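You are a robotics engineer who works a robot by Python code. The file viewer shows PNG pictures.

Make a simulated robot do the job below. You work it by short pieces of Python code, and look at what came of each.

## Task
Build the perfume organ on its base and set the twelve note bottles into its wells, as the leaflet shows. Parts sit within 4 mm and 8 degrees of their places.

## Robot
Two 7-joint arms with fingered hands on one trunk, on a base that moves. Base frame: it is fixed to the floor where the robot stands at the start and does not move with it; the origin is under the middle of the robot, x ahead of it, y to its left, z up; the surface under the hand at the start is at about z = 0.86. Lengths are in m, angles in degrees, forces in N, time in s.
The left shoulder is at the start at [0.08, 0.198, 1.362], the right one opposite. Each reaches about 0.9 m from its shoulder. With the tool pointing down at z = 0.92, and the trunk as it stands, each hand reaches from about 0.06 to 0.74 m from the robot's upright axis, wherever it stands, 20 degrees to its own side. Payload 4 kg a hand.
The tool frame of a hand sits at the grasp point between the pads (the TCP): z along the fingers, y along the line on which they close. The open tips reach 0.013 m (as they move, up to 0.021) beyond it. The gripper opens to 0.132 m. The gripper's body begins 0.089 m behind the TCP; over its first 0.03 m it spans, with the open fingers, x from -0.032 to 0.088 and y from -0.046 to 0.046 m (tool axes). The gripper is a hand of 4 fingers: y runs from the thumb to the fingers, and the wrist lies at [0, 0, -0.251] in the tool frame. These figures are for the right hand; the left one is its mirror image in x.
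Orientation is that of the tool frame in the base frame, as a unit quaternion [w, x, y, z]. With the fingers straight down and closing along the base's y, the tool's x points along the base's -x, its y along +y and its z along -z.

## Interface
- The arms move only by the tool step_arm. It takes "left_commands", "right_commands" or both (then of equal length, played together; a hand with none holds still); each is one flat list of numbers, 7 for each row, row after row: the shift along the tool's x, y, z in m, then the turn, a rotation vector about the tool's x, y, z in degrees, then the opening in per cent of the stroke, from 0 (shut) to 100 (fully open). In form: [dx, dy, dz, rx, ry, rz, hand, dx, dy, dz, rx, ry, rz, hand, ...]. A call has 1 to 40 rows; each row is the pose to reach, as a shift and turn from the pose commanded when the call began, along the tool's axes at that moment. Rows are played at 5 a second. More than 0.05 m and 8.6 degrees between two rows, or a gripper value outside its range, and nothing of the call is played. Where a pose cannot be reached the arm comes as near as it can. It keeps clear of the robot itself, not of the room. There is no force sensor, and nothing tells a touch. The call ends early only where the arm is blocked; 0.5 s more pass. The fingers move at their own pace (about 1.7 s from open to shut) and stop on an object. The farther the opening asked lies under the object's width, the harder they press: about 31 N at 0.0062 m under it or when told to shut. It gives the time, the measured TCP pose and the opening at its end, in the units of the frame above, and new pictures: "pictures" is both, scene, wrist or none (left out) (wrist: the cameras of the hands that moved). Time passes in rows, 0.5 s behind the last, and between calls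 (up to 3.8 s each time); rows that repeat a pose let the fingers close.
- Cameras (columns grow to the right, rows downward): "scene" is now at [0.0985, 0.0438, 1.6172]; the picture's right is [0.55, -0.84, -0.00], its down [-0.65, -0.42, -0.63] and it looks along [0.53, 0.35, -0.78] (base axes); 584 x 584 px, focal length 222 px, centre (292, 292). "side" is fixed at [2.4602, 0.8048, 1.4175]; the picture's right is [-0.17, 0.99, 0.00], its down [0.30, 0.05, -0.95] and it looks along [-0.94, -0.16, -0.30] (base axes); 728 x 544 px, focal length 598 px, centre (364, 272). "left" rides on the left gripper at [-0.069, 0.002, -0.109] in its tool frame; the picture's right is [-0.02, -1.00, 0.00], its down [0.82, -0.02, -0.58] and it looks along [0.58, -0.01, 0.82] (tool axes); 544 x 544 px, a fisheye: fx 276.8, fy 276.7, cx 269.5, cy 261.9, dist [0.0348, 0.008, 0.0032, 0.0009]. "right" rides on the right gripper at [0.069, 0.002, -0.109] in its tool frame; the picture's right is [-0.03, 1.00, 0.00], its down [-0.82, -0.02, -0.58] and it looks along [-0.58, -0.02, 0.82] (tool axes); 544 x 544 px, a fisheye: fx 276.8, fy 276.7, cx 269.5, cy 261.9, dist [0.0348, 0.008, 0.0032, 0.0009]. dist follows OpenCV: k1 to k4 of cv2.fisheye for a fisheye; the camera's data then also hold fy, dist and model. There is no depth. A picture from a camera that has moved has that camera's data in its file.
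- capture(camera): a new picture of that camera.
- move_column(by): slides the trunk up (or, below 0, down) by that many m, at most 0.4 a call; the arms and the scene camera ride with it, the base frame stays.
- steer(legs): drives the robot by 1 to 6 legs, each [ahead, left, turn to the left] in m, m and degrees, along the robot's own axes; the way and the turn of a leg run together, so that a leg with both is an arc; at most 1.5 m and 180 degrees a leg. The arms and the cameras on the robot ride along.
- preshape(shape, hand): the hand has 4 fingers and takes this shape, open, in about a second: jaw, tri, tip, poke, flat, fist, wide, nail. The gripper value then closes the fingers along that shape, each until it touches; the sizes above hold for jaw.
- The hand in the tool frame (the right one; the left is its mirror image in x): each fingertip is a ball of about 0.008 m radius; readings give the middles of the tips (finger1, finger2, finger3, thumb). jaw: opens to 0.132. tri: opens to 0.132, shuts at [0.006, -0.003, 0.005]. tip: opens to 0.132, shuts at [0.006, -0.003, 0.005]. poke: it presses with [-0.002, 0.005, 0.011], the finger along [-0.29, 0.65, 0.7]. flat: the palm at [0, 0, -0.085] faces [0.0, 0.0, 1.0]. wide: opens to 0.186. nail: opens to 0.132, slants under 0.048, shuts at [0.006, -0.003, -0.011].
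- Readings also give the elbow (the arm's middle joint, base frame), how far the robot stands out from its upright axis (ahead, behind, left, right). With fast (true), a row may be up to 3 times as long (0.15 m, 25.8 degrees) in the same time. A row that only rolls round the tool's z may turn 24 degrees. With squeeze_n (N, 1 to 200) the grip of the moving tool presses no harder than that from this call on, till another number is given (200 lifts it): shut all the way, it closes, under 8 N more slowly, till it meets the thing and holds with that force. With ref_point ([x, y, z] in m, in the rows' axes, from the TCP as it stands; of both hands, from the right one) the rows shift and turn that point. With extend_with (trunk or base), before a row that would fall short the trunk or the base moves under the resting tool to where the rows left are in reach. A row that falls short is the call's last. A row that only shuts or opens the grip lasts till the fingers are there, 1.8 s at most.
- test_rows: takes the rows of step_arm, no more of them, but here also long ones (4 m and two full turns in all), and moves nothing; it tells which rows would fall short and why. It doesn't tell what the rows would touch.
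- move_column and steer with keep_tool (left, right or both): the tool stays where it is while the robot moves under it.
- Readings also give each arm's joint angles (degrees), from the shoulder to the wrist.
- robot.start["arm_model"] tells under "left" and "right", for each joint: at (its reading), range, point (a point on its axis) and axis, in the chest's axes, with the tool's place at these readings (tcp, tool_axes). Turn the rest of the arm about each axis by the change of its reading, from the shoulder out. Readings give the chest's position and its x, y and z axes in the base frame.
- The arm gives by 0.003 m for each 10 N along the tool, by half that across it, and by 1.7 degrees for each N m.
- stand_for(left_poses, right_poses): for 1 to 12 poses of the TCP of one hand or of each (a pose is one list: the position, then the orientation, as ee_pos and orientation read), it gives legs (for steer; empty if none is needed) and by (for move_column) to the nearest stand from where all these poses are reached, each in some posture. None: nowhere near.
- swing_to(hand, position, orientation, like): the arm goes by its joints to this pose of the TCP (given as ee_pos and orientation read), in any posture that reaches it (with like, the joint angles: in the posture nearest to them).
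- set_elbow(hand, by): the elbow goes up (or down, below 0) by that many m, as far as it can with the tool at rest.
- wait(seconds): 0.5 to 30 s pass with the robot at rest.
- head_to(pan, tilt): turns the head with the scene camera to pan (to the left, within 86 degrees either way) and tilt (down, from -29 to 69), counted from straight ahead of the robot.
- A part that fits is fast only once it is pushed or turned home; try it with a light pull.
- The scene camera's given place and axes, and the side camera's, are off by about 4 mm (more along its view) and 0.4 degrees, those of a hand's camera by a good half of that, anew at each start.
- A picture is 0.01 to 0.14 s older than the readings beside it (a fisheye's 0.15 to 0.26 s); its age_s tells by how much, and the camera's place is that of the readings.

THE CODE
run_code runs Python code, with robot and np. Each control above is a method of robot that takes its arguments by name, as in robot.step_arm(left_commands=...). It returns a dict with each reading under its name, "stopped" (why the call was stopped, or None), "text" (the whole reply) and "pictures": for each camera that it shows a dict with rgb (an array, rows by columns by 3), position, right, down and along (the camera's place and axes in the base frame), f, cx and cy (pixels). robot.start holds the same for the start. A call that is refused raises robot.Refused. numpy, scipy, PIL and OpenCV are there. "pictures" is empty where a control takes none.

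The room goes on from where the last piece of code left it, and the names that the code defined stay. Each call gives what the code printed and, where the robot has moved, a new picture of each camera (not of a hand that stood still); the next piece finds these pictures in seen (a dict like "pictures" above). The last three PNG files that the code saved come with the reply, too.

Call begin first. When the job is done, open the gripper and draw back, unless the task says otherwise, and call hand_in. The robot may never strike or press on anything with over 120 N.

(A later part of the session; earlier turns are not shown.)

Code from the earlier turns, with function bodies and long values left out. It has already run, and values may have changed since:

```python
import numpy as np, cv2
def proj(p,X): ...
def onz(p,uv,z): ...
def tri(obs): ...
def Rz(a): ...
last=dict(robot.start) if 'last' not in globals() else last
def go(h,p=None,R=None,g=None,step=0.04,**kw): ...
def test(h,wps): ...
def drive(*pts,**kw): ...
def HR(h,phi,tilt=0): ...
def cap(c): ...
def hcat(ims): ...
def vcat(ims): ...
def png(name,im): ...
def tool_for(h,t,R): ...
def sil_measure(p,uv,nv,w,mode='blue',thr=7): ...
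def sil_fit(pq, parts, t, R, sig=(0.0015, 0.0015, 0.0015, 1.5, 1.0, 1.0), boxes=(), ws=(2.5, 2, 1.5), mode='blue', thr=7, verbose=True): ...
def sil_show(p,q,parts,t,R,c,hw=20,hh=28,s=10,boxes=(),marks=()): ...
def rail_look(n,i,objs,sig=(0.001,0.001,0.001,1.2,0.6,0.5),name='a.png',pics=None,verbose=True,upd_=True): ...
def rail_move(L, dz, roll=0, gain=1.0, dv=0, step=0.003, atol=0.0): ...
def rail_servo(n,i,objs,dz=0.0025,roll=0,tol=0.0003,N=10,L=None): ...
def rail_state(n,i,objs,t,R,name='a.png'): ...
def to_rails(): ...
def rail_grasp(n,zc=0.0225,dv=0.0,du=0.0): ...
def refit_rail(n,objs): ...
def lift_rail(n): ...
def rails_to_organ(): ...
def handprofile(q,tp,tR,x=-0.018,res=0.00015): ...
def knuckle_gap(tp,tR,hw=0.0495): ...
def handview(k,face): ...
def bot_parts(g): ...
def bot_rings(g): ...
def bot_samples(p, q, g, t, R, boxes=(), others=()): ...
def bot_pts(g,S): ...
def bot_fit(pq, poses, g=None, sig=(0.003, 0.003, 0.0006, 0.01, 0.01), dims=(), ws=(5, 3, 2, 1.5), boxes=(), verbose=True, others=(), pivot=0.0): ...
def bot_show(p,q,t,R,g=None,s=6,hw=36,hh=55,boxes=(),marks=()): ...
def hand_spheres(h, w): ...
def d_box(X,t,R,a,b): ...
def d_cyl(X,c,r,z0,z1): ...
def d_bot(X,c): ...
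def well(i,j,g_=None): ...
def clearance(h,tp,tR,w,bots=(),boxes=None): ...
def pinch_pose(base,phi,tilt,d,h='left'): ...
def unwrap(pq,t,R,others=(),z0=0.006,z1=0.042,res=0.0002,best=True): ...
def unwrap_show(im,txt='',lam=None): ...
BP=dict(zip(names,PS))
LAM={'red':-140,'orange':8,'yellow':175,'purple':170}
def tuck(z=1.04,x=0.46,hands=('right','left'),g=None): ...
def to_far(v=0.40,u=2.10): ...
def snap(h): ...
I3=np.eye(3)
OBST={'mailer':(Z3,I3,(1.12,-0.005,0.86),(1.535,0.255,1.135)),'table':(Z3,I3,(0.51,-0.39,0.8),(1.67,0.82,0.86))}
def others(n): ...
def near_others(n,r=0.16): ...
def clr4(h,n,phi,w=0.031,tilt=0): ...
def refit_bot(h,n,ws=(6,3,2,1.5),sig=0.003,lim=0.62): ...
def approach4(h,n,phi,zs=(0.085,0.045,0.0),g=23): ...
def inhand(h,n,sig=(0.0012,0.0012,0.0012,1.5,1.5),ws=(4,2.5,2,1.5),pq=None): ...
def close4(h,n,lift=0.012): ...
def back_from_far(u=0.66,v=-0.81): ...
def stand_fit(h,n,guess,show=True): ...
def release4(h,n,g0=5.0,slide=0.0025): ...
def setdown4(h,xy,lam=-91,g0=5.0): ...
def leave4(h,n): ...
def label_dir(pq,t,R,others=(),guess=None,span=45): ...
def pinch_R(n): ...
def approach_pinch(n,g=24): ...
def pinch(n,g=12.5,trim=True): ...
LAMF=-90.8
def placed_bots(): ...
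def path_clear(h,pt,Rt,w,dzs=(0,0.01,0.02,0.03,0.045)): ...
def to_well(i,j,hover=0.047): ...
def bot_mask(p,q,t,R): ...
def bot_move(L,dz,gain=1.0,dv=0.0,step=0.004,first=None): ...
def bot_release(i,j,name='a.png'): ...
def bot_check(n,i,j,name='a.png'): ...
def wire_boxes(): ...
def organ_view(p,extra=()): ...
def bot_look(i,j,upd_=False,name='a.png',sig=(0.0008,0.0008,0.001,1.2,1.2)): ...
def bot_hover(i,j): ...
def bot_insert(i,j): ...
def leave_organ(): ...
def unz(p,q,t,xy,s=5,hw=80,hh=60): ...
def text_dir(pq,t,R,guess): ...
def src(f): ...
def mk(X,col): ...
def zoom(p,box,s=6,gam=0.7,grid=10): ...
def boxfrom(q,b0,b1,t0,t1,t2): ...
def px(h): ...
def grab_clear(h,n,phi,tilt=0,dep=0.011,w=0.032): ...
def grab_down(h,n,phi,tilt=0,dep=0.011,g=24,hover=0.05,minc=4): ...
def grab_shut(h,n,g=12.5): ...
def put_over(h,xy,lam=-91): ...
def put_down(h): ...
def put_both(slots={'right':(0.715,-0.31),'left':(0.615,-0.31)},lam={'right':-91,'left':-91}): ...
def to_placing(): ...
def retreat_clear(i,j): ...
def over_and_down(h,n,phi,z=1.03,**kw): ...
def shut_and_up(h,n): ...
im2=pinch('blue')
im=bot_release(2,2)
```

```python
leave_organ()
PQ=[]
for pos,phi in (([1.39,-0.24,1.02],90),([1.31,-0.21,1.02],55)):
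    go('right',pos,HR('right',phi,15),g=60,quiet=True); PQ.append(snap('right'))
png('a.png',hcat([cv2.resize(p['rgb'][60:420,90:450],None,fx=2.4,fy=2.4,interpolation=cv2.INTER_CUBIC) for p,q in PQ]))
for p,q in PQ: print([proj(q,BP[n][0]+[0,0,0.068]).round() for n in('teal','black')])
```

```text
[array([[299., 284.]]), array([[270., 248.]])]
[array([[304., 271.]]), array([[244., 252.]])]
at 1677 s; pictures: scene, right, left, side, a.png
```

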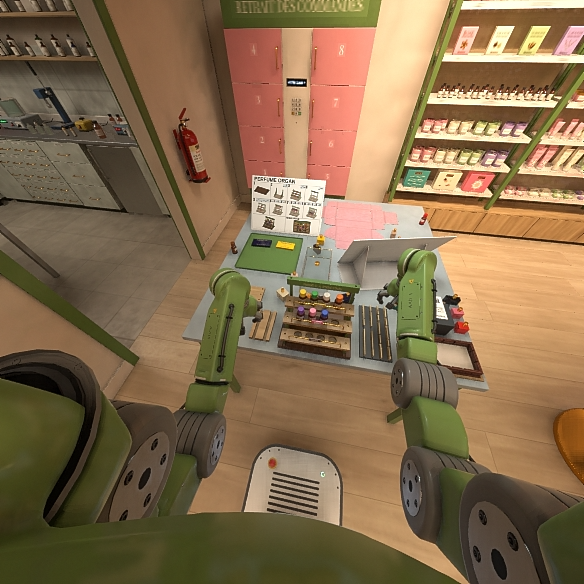

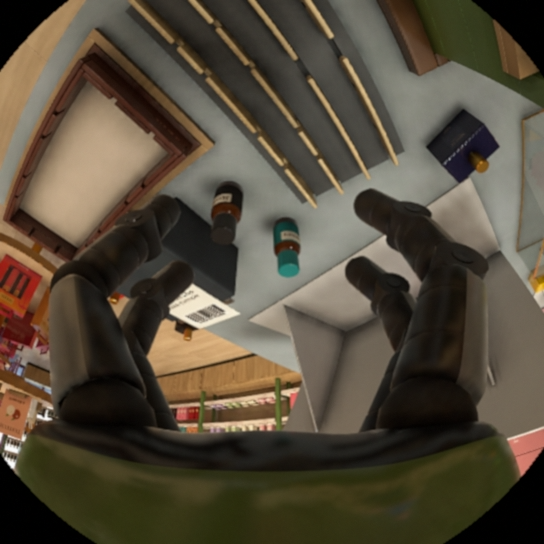

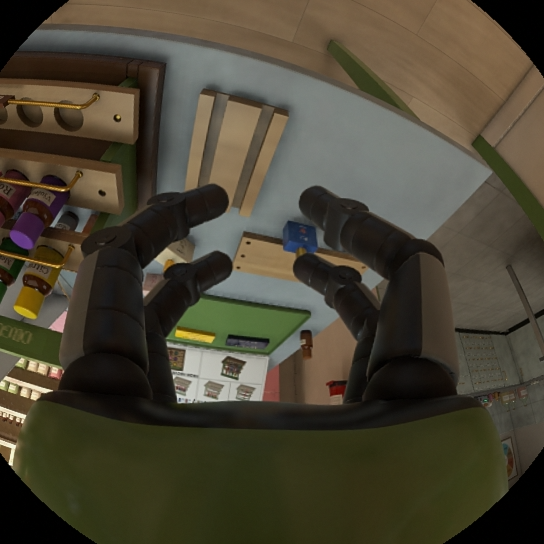

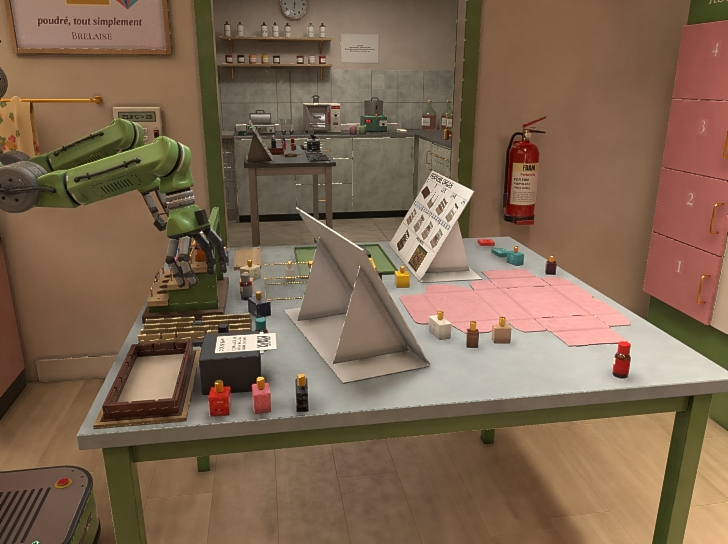

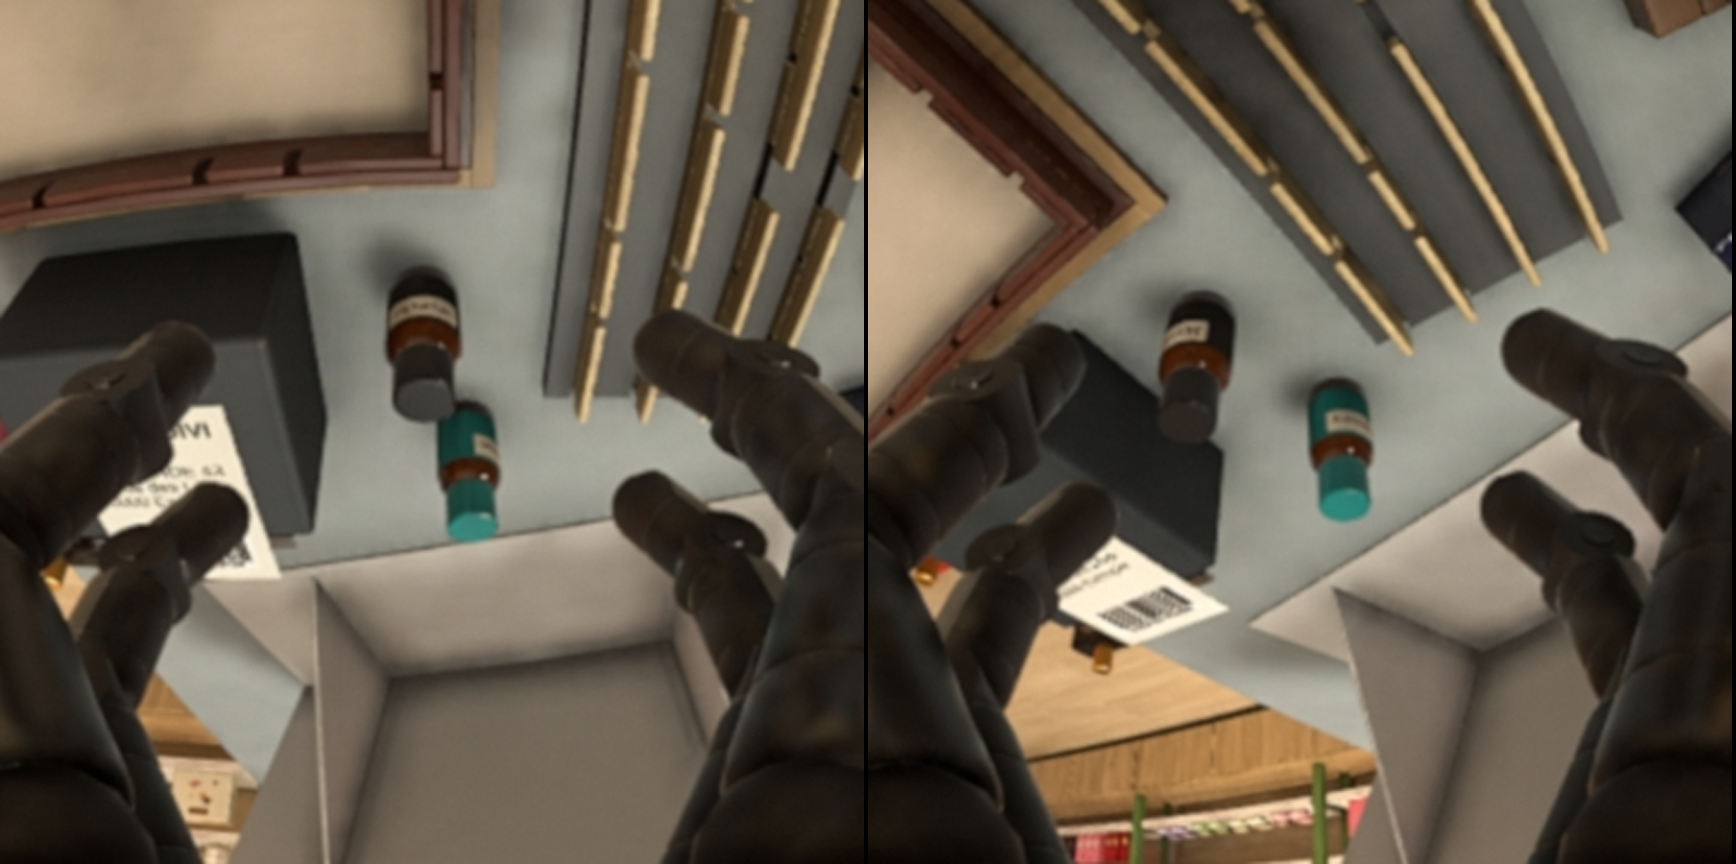

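```python
(p1,q1),(p2,q2)=PQ
for n,u1,u2 in(('teal',(286.7,275.8),(288.3,267.1)),('black',(266.3,225.4),(223.8,236.3))):
    a=np.ravel(onz(q1,u1,0.9286)); b=np.ravel(onz(q2,u2,0.9286)); print(n,a,b); BP[n]=(np.r_[((a+b)/2)[:2],0.8602],I3)
gg,PS=bot_fit(PQ,[BP['teal'],BP['black']],sig=(0.003,0.003,0.0006,0.01,0.01))
ims=[]
for n,ps,gs in zip(('teal','black'),PS,(-160,-90)):
    BP[n]=(np.r_[ps[0][:2],0.8602],I3); print(n,BP[n][0]); lam,im=label_dir(PQ[::-1][:1] if n=='teal' else PQ[:1],ps[0],I3,guess=gs); LAM[n]=lam; ims.append(im)
print('box bottom',onz(q1,(213,157.5),0.86),onz(q1,(225.8,237),0.86))
for z in(0.91,0.92,0.93,0.94): print(z,onz(q1,(200,201.7),z),onz(q1,(220,282),z), onz(q1,(206.5,301),z))
print('mailer base',onz(q1,(221.7,300.8),0.86),onz(q1,(411,264),0.86))
sc=cap('scene'); sd=cap('side')
png('a.png',vcat(ims)); png('b.png',hcat([zoom(sc,(325,225,465,320),6),zoom(sd,(275,195,440,395),4)]))
```

```text
teal [ 1.374  -0.097   0.9286] [ 1.3694 -0.096   0.9286]
black [ 1.3925 -0.1695  0.9286] [ 1.3905 -0.1678  0.9286]
 bot n/med/inl (528, 0.47, 0.74) [[2.1, 7.0, -0.8, 0.0, -0.0], [1.1, 0.7, -0.7, 0.0, 0.0]] sd [0.16 0.35 0.35 0.01 0.01] {}
teal [ 1.3738 -0.0895  0.8602]
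  label -158.5 [(np.float64(-158.5), np.float64(9.2))]
black [ 1.3925 -0.168   0.8602]
  label -89.3 [(np.float64(-89.3), np.float64(8.6))]
box bottom [ 1.4425 -0.1994  0.86  ] [ 1.4452 -0.0884  0.86  ]
0.91 [ 1.4498 -0.184   0.91  ] [ 1.4519 -0.0631  0.91  ] [ 1.478 -0.02   0.91 ]
0.92 [ 1.4465 -0.1917  0.92  ] [ 1.4485 -0.0771  0.92  ] [ 1.4732 -0.0364  0.92  ]
0.93 [ 1.4432 -0.1994  0.93  ] [ 1.4451 -0.0912  0.93  ] [ 1.4685 -0.0527  0.93  ]
0.94 [ 1.44   -0.2071  0.94  ] [ 1.4418 -0.1052  0.94  ] [ 1.4637 -0.069   0.94  ]
mailer base [1.4755 0.0615 0.86  ] [ 1.1778 -0.0213  0.86  ]
at 1677 s; pictures: a.png, b.png
```

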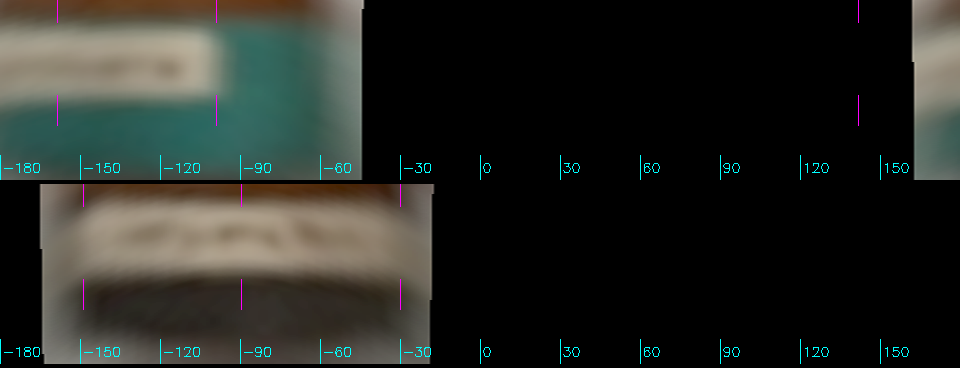

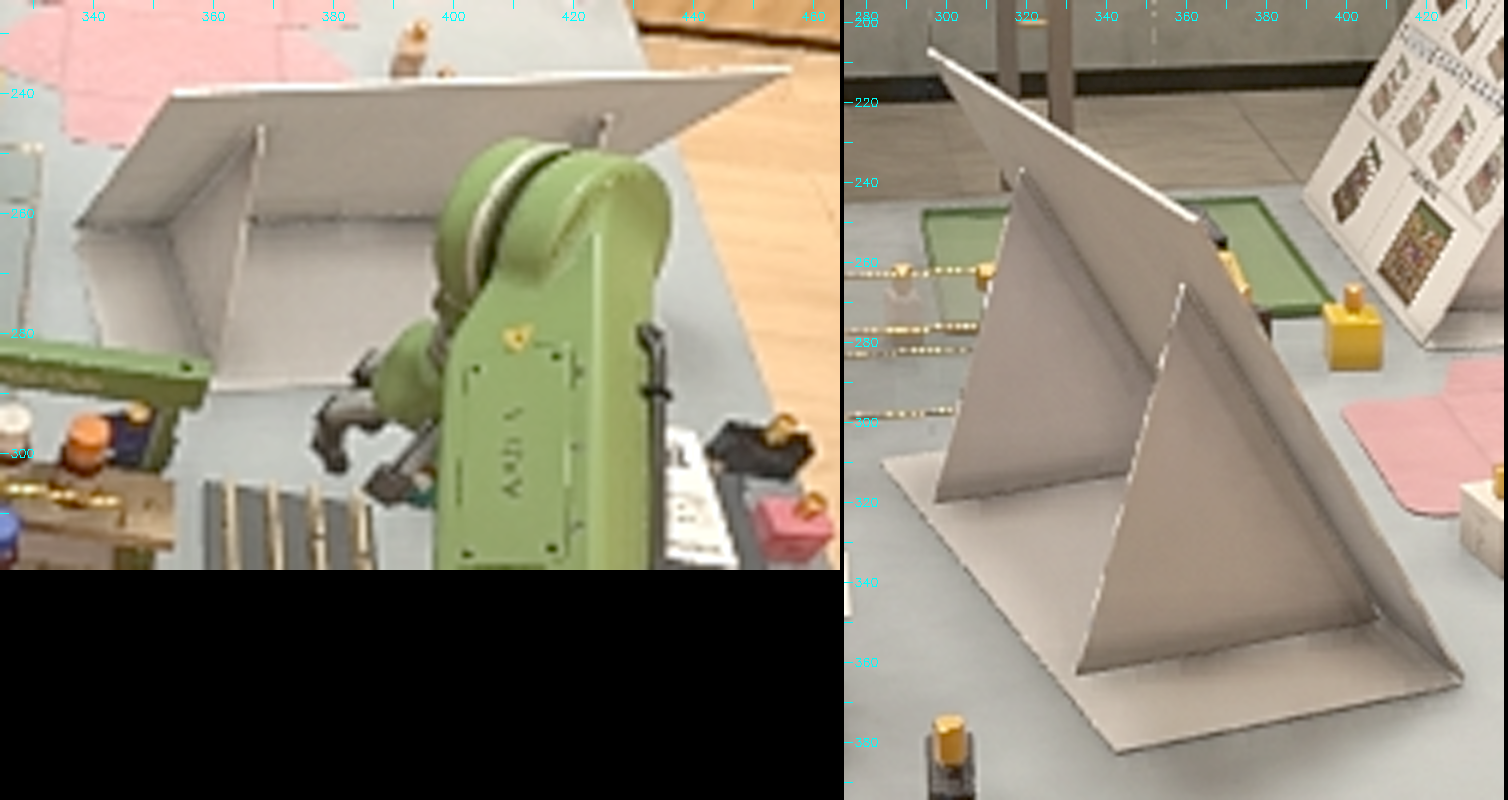

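```python
print(tri([sc,sd],[(353.3,240.2),(296,207)]),tri([sc,sd],[(456,236),(362.5,249)]))
OBST['bbox']=(np.zeros(3),I3,(1.4415,-0.201,0.86),(1.56,-0.087,0.932)); OBST['blabel']=(np.zeros(3),I3,(1.465,-0.17,0.925),(1.56,-0.05,0.934))
OBST['brack']=(np.zeros(3),I3,(1.2,-0.38,0.86),(1.325,-0.10,0.895))
go('right',[1.36,-0.33,1.04],HR('right',80,5),g=24,quiet=True)
tuck(g=24); drive((1.05,-0.89,90)); to_far(v=0.40,u=2.13)
for phi in(105,120): 
    print(phi,grab_clear('right','red',phi)); pt,Rt=pinch_pose(BP['red'][0],phi,0,0.011,'right'); test('right',[(pt+[0,0,0.1],Rt),(pt,Rt)])
```

```text
Traceback (most recent call last):
  File "code201", line 1, in <module>
    print(tri([sc,sd],[(353.3,240.2),(296,207)]),tri([sc,sd],[(456,236),(362.5,249)]))
          ~~~^^^^^^^^^^^^^^^^^^^^^^^^^^^^^^^^^^^
TypeError: tri() takes 1 positional argument but 2 were given
at 1677 s; pictures: none, as the robot has not moved
```

```python
try: print(tri([(sc,(353.3,240.2)),(sd,(296,207))]),tri([(sc,(456,236)),(sd,(362.5,249))]))
except Exception as e: print('tri',e)
OBST['bbox']=(np.zeros(3),I3,(1.4415,-0.201,0.86),(1.56,-0.087,0.932)); OBST['blabel']=(np.zeros(3),I3,(1.465,-0.17,0.925),(1.56,-0.05,0.934))
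OBST['brack']=(np.zeros(3),I3,(1.2,-0.38,0.86),(1.325,-0.10,0.895))
go('right',[1.36,-0.33,1.04],HR('right',80,5),g=24,quiet=True)
tuck(g=24); drive((1.05,-0.89,90)); to_far(v=0.40,u=2.13)
for phi in(105,120): 
    print(phi,grab_clear('right','red',phi)); pt,Rt=pinch_pose(BP['red'][0],phi,0,0.011,'right'); test('right',[(pt+[0,0,0.1],Rt),(pt,Rt)])
```

```text
(array([1.142 , 0.0089, 1.1294]), [0.5, 0.8]) (array([1.549 , 0.1022, 1.1306]), [1.0, 2.2])
robot [ 1.053 -0.889 90.2  ] out [0.515, 0.275, 0.285, 0.29]
robot [ 1.448 -0.895 89.6  ] out [0.52, 0.275, 0.288, 0.287]
robot [  2.027  -0.813 100.6  ] out [0.52, 0.275, 0.285, 0.29]
robot [ 2.062 -0.549 99.6  ] out [0.521, 0.275, 0.285, 0.29]
robot [  2.068   0.218 100.2  ] out [0.521, 0.275, 0.285, 0.29]
robot [   2.134    0.4   -180.2  ] out [0.519, 0.275, 0.285, 0.29]
105 [('table', 49.7), ('pbeige', 162.1), ('pbrown', 201.2), ('pwhite', 267.5)]
every row is in reach
right fingertips at the last pose, as now bent (base frame): [[1.313, 1.086, 0.918], [1.293, 1.116, 0.918], [1.331, 1.143, 0.918], [1.352, 1.112, 0.918]]
120 [('table', 49.7), ('pbeige', 168.6), ('pbrown', 202.8), ('pwhite', 269.4)]
every row is in reach
right fingertips at the last pose, as now bent (base frame): [[1.324, 1.087, 0.918], [1.297, 1.111, 0.918], [1.327, 1.147, 0.918], [1.355, 1.123, 0.918]]
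at 1700 s; pictures: scene, right, left, side
```

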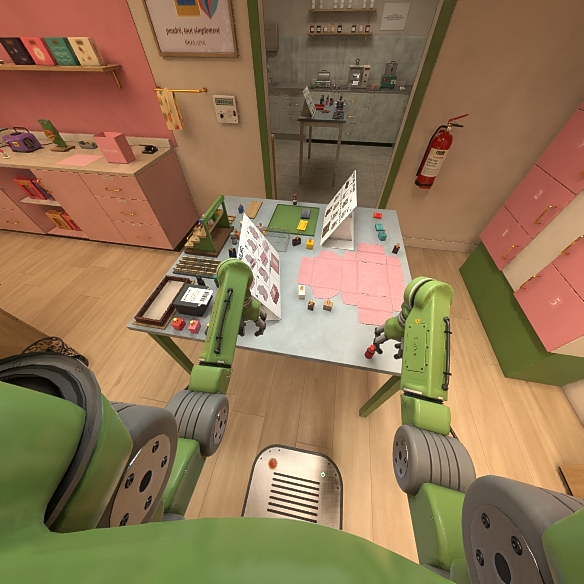

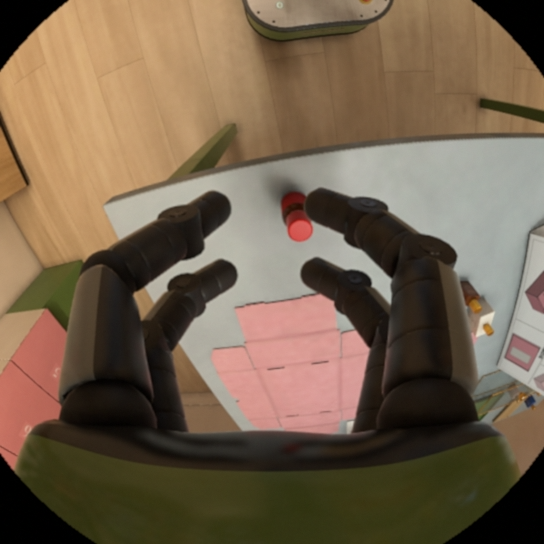

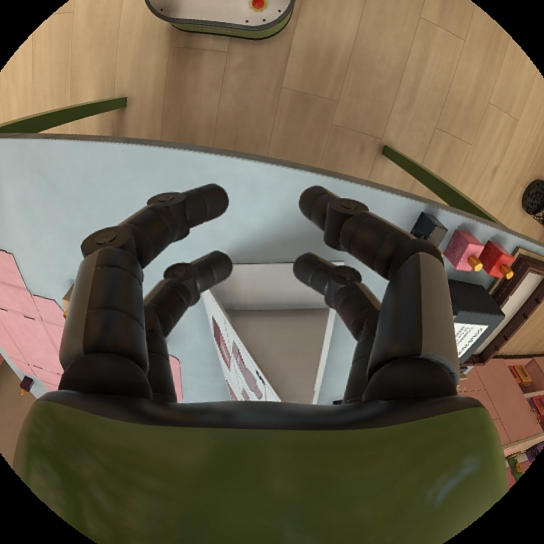

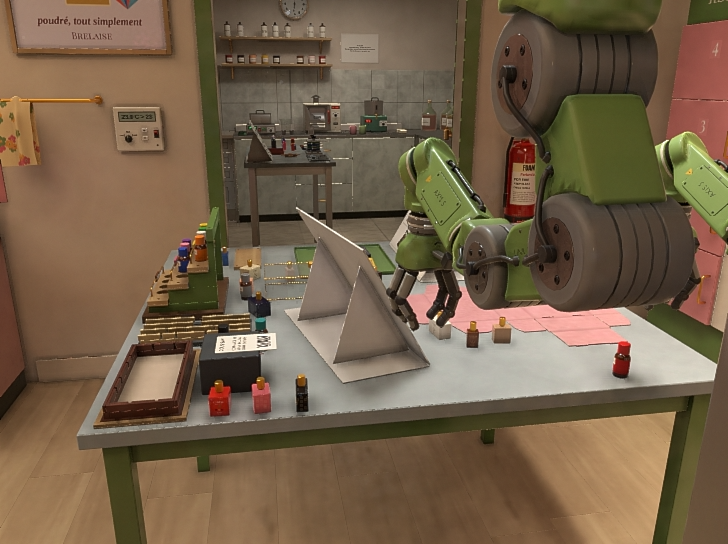

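```python
lam=over_and_down('right','red',108); print(np.round(last['right_joint angles']))
```

```text
clear [('table', 49.7), ('pbeige', 163.0), ('pbrown', 201.1), ('pwhite', 267.5)]
  red moved [ 0.7 -2.4 -0.6] q (173, 0.28, 0.91) tcp-cmd [-0.3  1.5 -0.9] base in tool [-14.6   0.2 112. ]
  red moved [-1.1  0.5 -0.3] q (202, 0.23, 0.9) tcp-cmd [-2.  -1.1  0. ] base in tool [-18.9  -1.   86.9]
  red moved [-1.1 -0.3 -1.3] q (228, 0.36, 0.81) tcp-cmd [-1.2  0.2 -0.6] base in tool [-17.1  -0.2  63.2]
  cap - pinch (tool) mm [ 0.5 -0.  -0.4]
  label -149.6 [(np.float64(-149.6), np.float64(14.6))]
[ -1.  -3.  39.  66. 134. 128. 117.]
at 1707 s; pictures: scene, right, side, a.png
```

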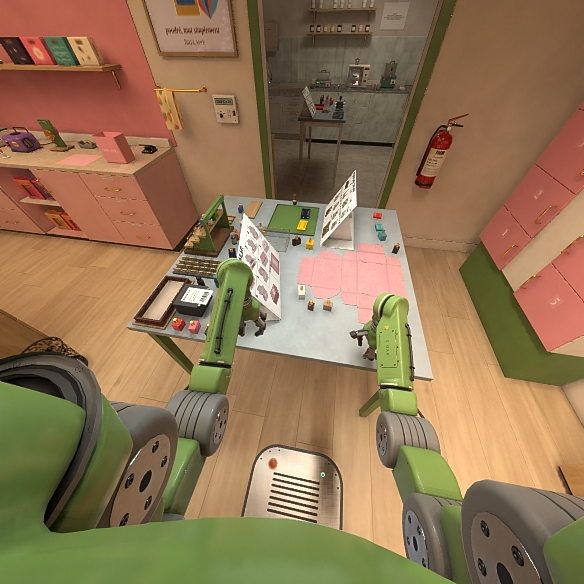

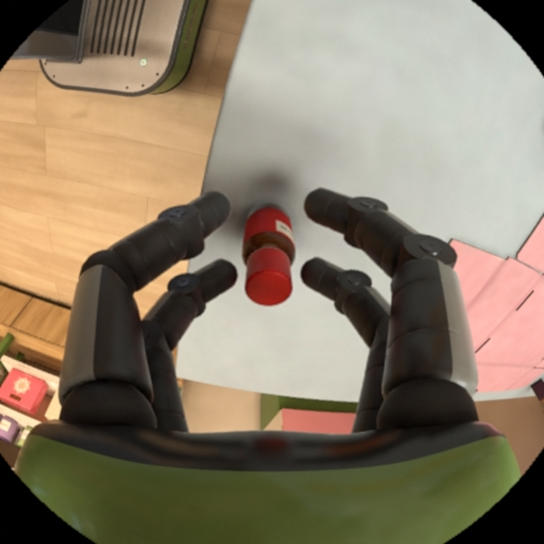

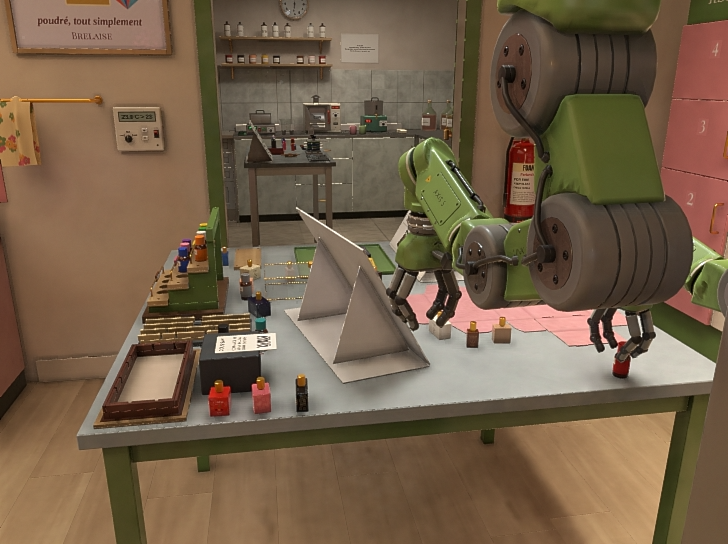

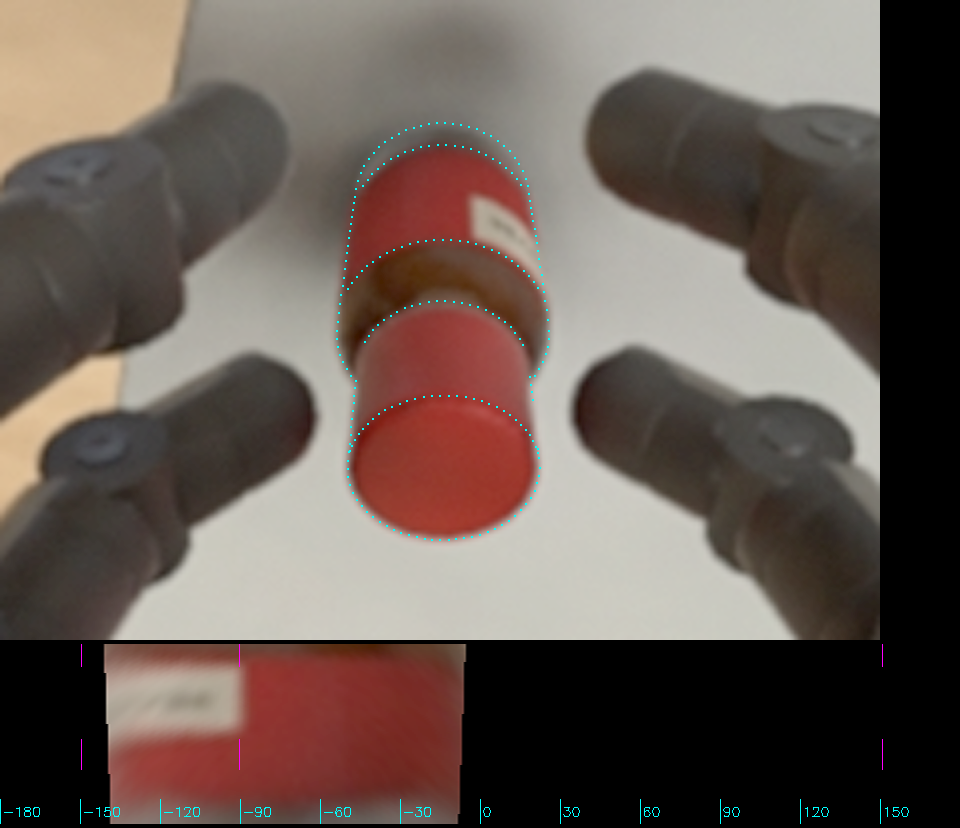

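```python
LAM['red']=lam; im=shut_and_up('right','red')
back_from_far()
i3=inhand('right','red'); png('a.png',hcat([im,i3]))
pt,Rt=tool_for('right',np.array([0.70,-0.31,0.8602]),Rz(-91)); test('right',[(np.r_[pt[:2],1.04],Rt),(pt,Rt)])
```

```text
red in tool [-17.5  -0.5  63.8] axis [0.3 0.8] world tilt [-0.4 -0.6] q (141, 0.24, 0.88) w 0.017
robot [  2.081   0.256 110.3  ] out [0.519, 0.275, 0.286, 0.279]
robot [  2.07   -0.547 100.8  ] out [0.518, 0.275, 0.286, 0.279]
robot [  2.021  -0.822 100.4  ] out [0.515, 0.275, 0.287, 0.278]
robot [ 1.461 -0.885 90.2  ] out [0.519, 0.275, 0.287, 0.278]
robot [ 0.65  -0.866 88.8  ] out [0.518, 0.275, 0.286, 0.279]
robot [ 0.657 -0.808 90.   ] out [0.519, 0.275, 0.286, 0.279]
  red in tool [-17.6  -1.   63.9] axis [-0.1  0.8] world tilt [-0.7  0.3] q (134, 0.26, 0.84) w 0.0158
every row is in reach
right fingertips at the last pose, as now bent (base frame): [[0.801, -0.064, 0.921], [0.765, -0.068, 0.92], [0.761, -0.035, 0.92], [0.798, -0.032, 0.92]]
at 1770 s; pictures: scene, right, left, side, a.png
```

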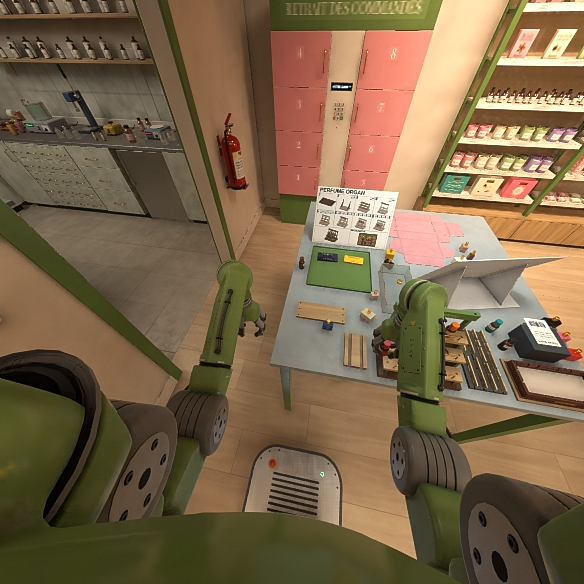

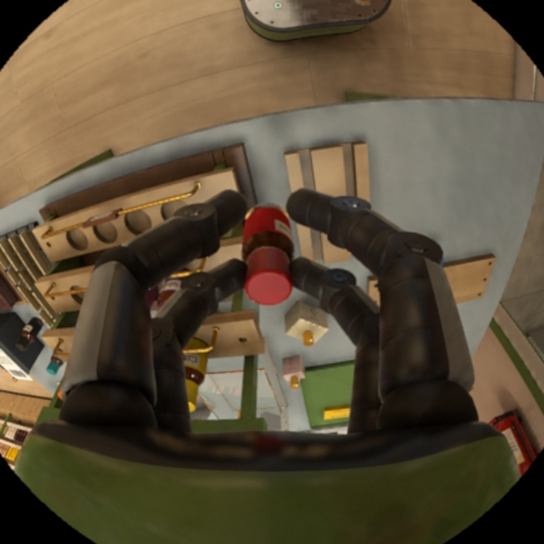

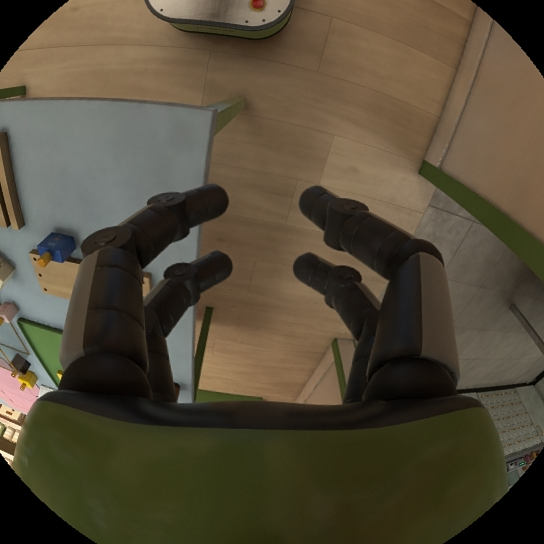

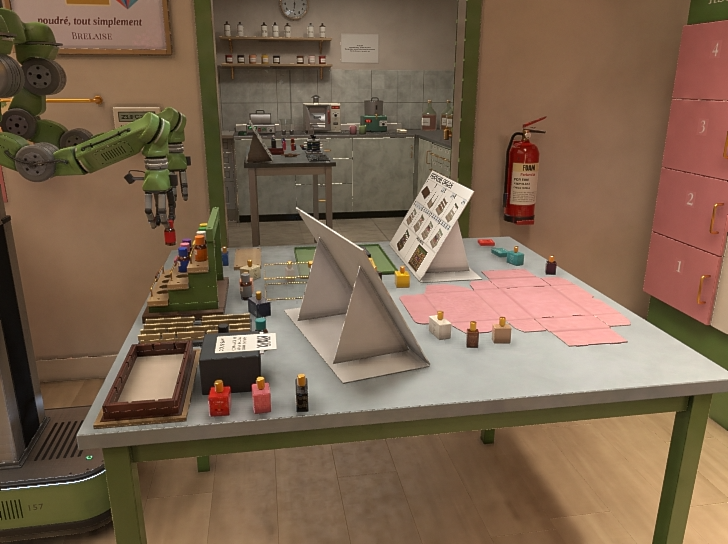

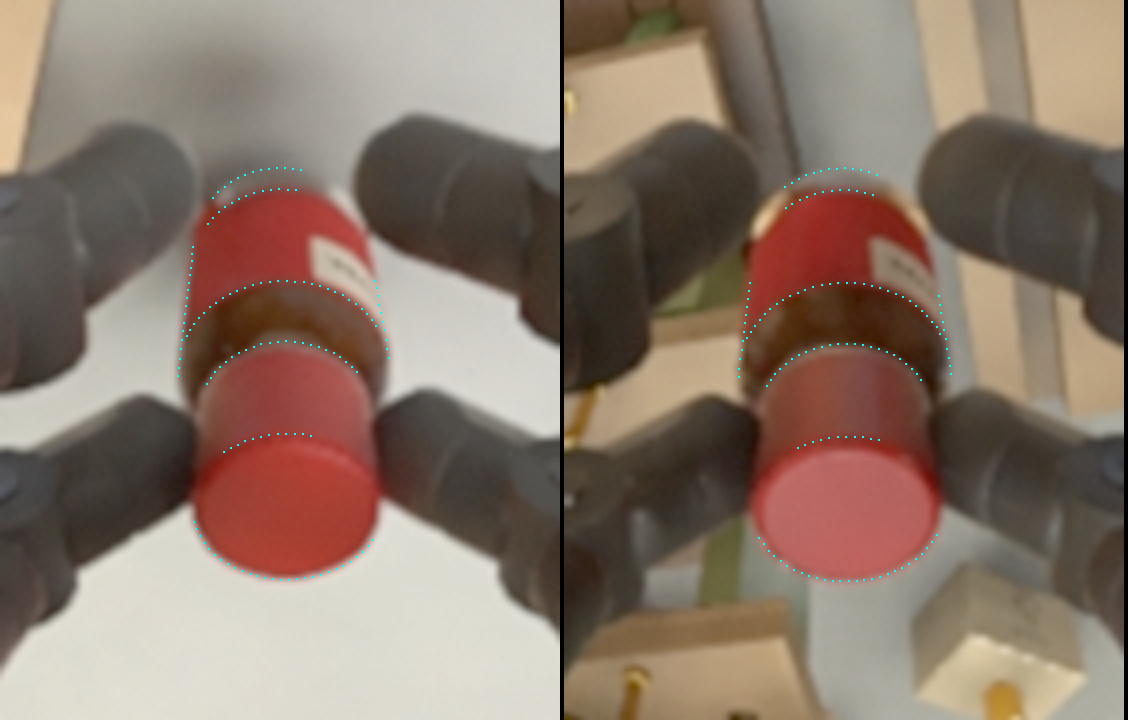

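```python
put_both(slots={'right':(0.69,-0.31)}); to_placing()
im=approach_pinch('red'); im2=pinch('red'); png('b.png',hcat([im,im2]))
assert retreat_clear(2,3)>1
L=bot_hover(2,3)
```

```text
red clear [('rack', 45.0), ('table', 50.7), ('pblue', 62.5)]
  red in tool [-17.8   0.2  63.9] axis [-0.2  0.2] world tilt [0.1 0.5] q (129, 0.2, 0.87) w 0.0164
  in-hand height change mm -1.9
  red moved [ 0.9 -1.2 -0.7] q (199, 0.37, 0.83) tcp-cmd [ 1.  -1.4 -3.3] base in tool [-17.9  -0.6  88.6]
robot [ 0.665 -0.858 90.   ] out [0.512, 0.275, 0.286, 0.286]
robot [ 1.023 -0.85  89.8  ] out [0.519, 0.275, 0.283, 0.288]
 clear [('rack', 38.3), ('table', 43.3), ('pblue', 86.7)]
  red moved [ 0.1  0.  -0.2] q (195, 0.36, 0.81) tcp-cmd [-1.8  1.4  1.5] base in tool [-12.7   1.3 112.8]
  label -87.9 [(np.float64(-87.9), np.float64(11.6))]
  red moved [-1.2  1.1  0.1] q (220, 0.26, 0.86) tcp-cmd [ 0.7  0.8 -0.6] base in tool [-2.3 -1.7 84.2]
  red moved [ 0.8 -1.3  0. ] q (251, 0.28, 0.84) tcp-cmd [-1.2 -0.4 -1. ] base in tool [ 0.9  1.5 62. ]
  cap - pinch (tool) mm [-1.3  1.5 -1.3]
  red moved [-1.9  1.   0.3] q (235, 0.27, 0.91) tcp-cmd [-3.   0.3 -0.6] base in tool [ 2.2  0.6 63. ]
  cap - pinch (tool) mm [-0.1  0.5  0. ]
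  label -88.3 [(np.float64(-88.3), np.float64(11.0))]
  red in tool [ 2.8 -0.3 63.6] axis [14.2 -0.2] world tilt [ 0.  -0.9] q (143, 0.26, 0.87) w 0.0166
  tips [[-17.0, 16.0, 6.0], [17.0, 16.0, 5.0], [18.0, -17.0, 6.0], [-18.0, -15.0, 5.0]]
 retreat [[('blue', 2.3), ('rail_yellow', 5.1)], [('blue', 8.9), ('rail_yellow', 14.2)], [('blue', 28.4), ('rail_yellow', 36.2)]]
 path clear [('blue', 4.7), ('rail_yellow', 6.1), ('shelf_3', 11.8), ('rail_pink', 12.5)]
  base-well [ -2.  -15.1  45.9] fit [ -1.7 -15.5  46.2] tilt [-0.7  0.6] | tcp-cmd [-2.5  0.2 -0.4] (560, 0.36) (142, 0.31, 0.78) [('blue', 34.7), ('orange', 39.1)]
  base-well [ 2.1  0.1 35.1] fit [ 1.9  1.  35. ] tilt [ 0.1 -0.5] | tcp-cmd [1.9 0.9 1.1] (565, 0.44) (138, 0.19, 0.95) [('rail_yellow', 22.8), ('blue', 24.2)]
  base-well [-1.9  0.4 11.5] fit [-1.3  0.1 11.9] tilt [-0.3  0.1] | tcp-cmd [-1.4  0.2 -1.1] (549, 0.42) (119, 0.24, 0.8) [('blue', 6.9), ('rail_yellow', 10.4)]
  base-well [-0.6  0.6 11.5] fit [-1.   0.3 11.8] tilt [0.8 0.2] | tcp-cmd [ 0.3  0.4 -0.3] (547, 0.39) (125, 0.29, 0.82) [('blue', 8.0), ('rail_yellow', 10.2)]
  base-well [ 0.   0.6 12.3] fit [ 0.8 -1.1 12.9] tilt [-0.9  1.2] | tcp-cmd [-0.   0.3  0.5] (548, 0.42) (114, 0.38, 0.83) [('blue', 8.4), ('rail_yellow', 10.6)]
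at 1812 s; pictures: scene, right, left, side, b.png, a.png
```

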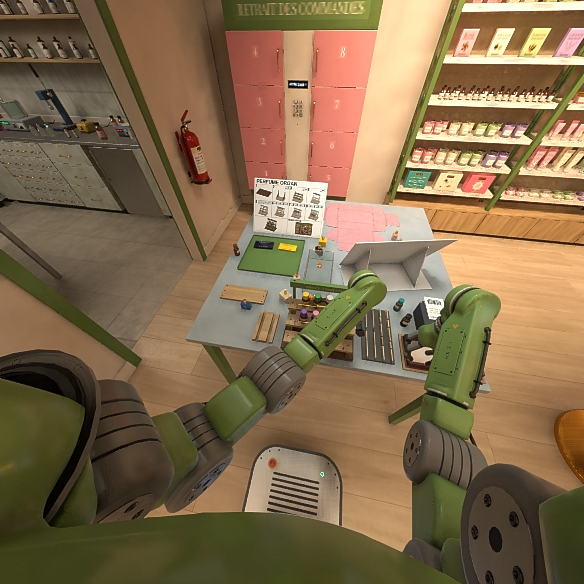

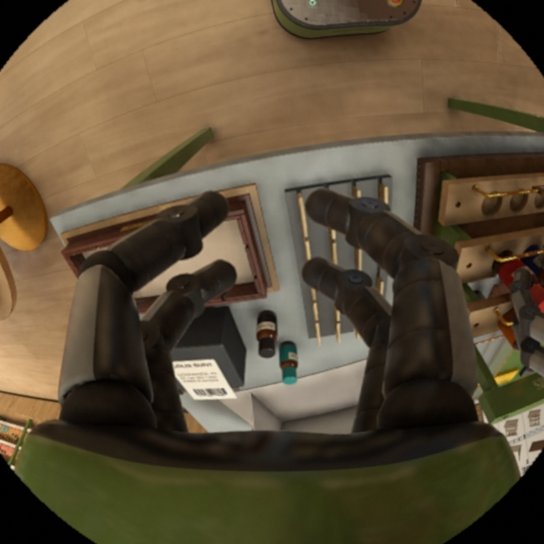

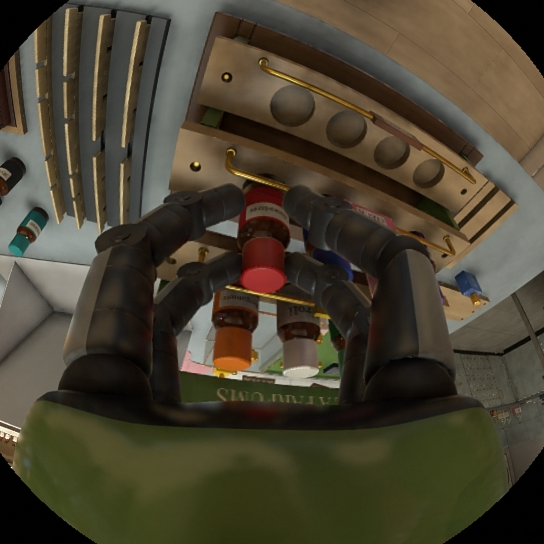

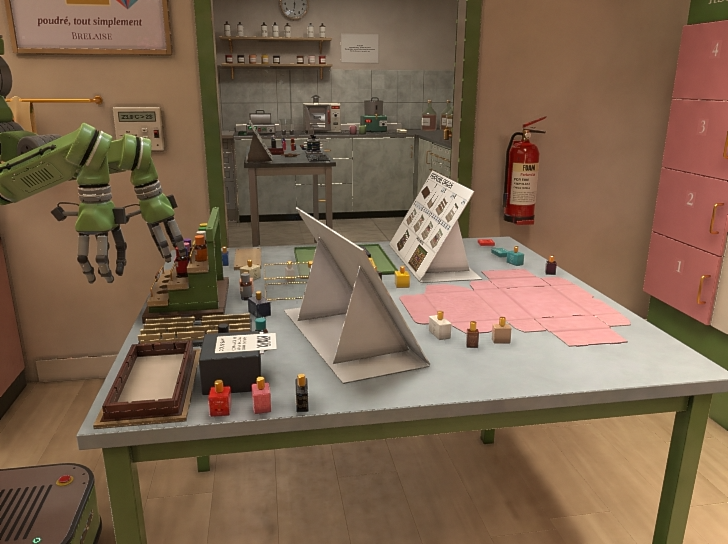

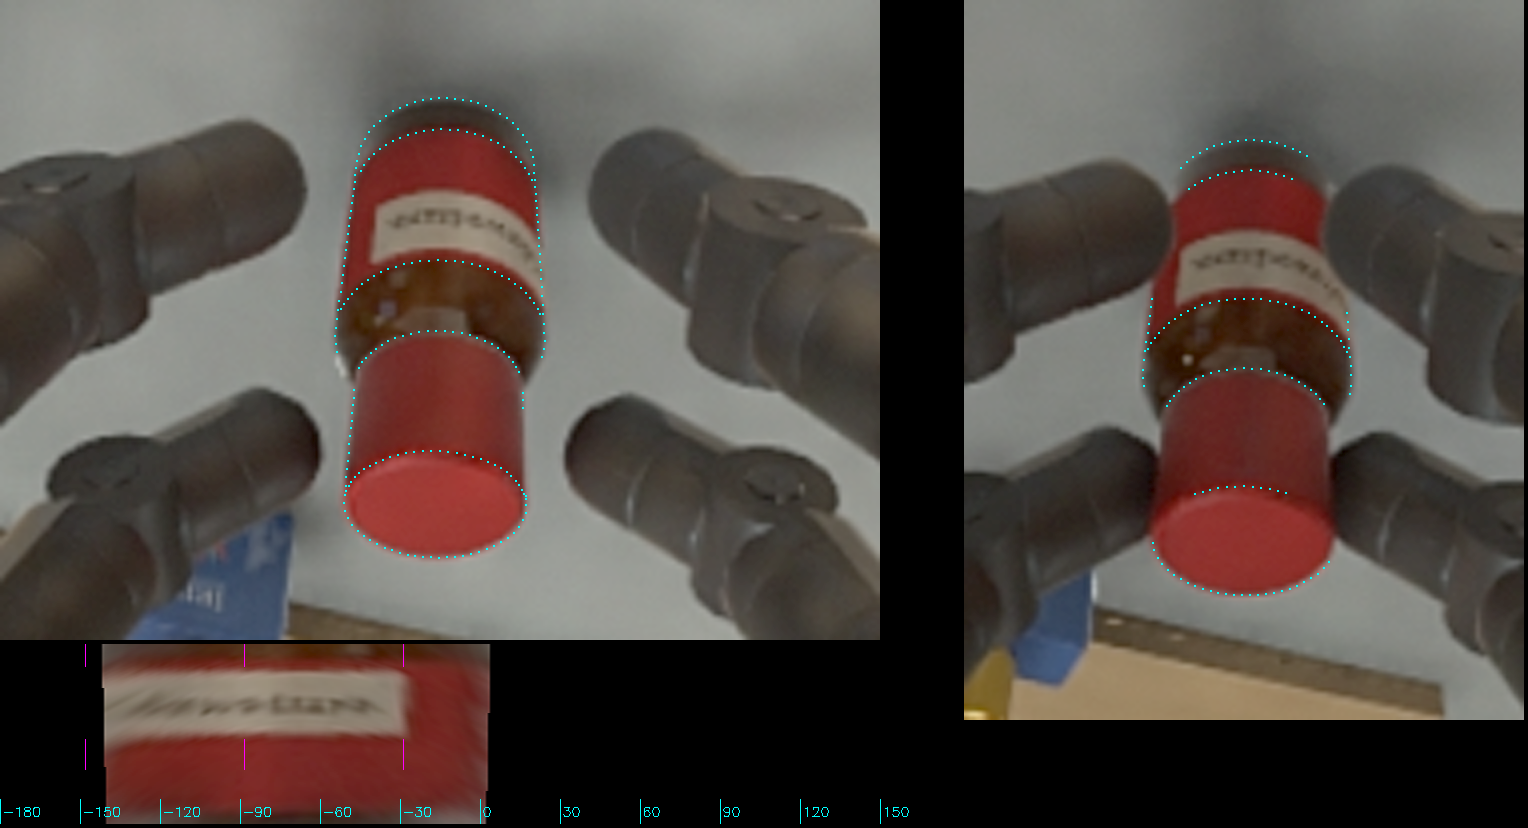

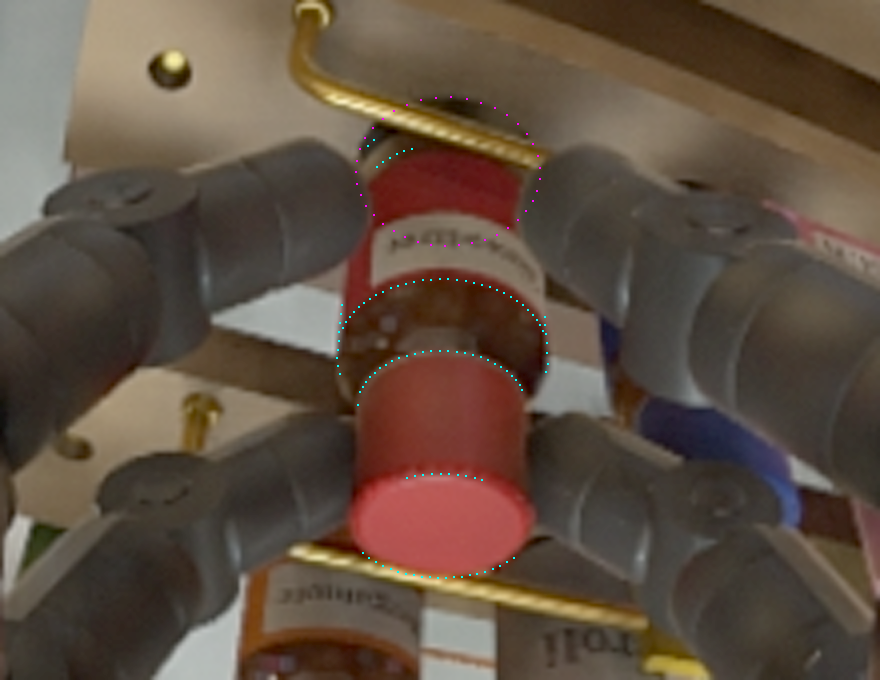

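```python
L=bot_insert(2,3); im=bot_release(2,3); LAM['red']=LAMF; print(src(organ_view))
```

```text
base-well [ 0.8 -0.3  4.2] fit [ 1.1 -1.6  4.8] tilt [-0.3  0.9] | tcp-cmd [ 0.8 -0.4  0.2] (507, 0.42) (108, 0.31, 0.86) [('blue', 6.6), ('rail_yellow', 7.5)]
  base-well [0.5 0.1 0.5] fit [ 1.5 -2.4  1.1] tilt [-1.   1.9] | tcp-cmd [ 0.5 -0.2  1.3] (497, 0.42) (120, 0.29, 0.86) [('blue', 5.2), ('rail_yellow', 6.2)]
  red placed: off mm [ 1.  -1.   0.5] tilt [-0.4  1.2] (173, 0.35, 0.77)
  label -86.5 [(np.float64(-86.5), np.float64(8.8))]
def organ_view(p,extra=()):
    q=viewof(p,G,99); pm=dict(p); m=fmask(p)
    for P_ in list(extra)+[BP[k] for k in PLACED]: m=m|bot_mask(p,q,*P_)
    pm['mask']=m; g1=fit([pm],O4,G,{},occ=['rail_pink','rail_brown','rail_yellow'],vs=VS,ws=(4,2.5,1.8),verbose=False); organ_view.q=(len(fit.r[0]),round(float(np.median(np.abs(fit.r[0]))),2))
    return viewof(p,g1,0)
at 1822 s; pictures: scene, left, side, a.png
```

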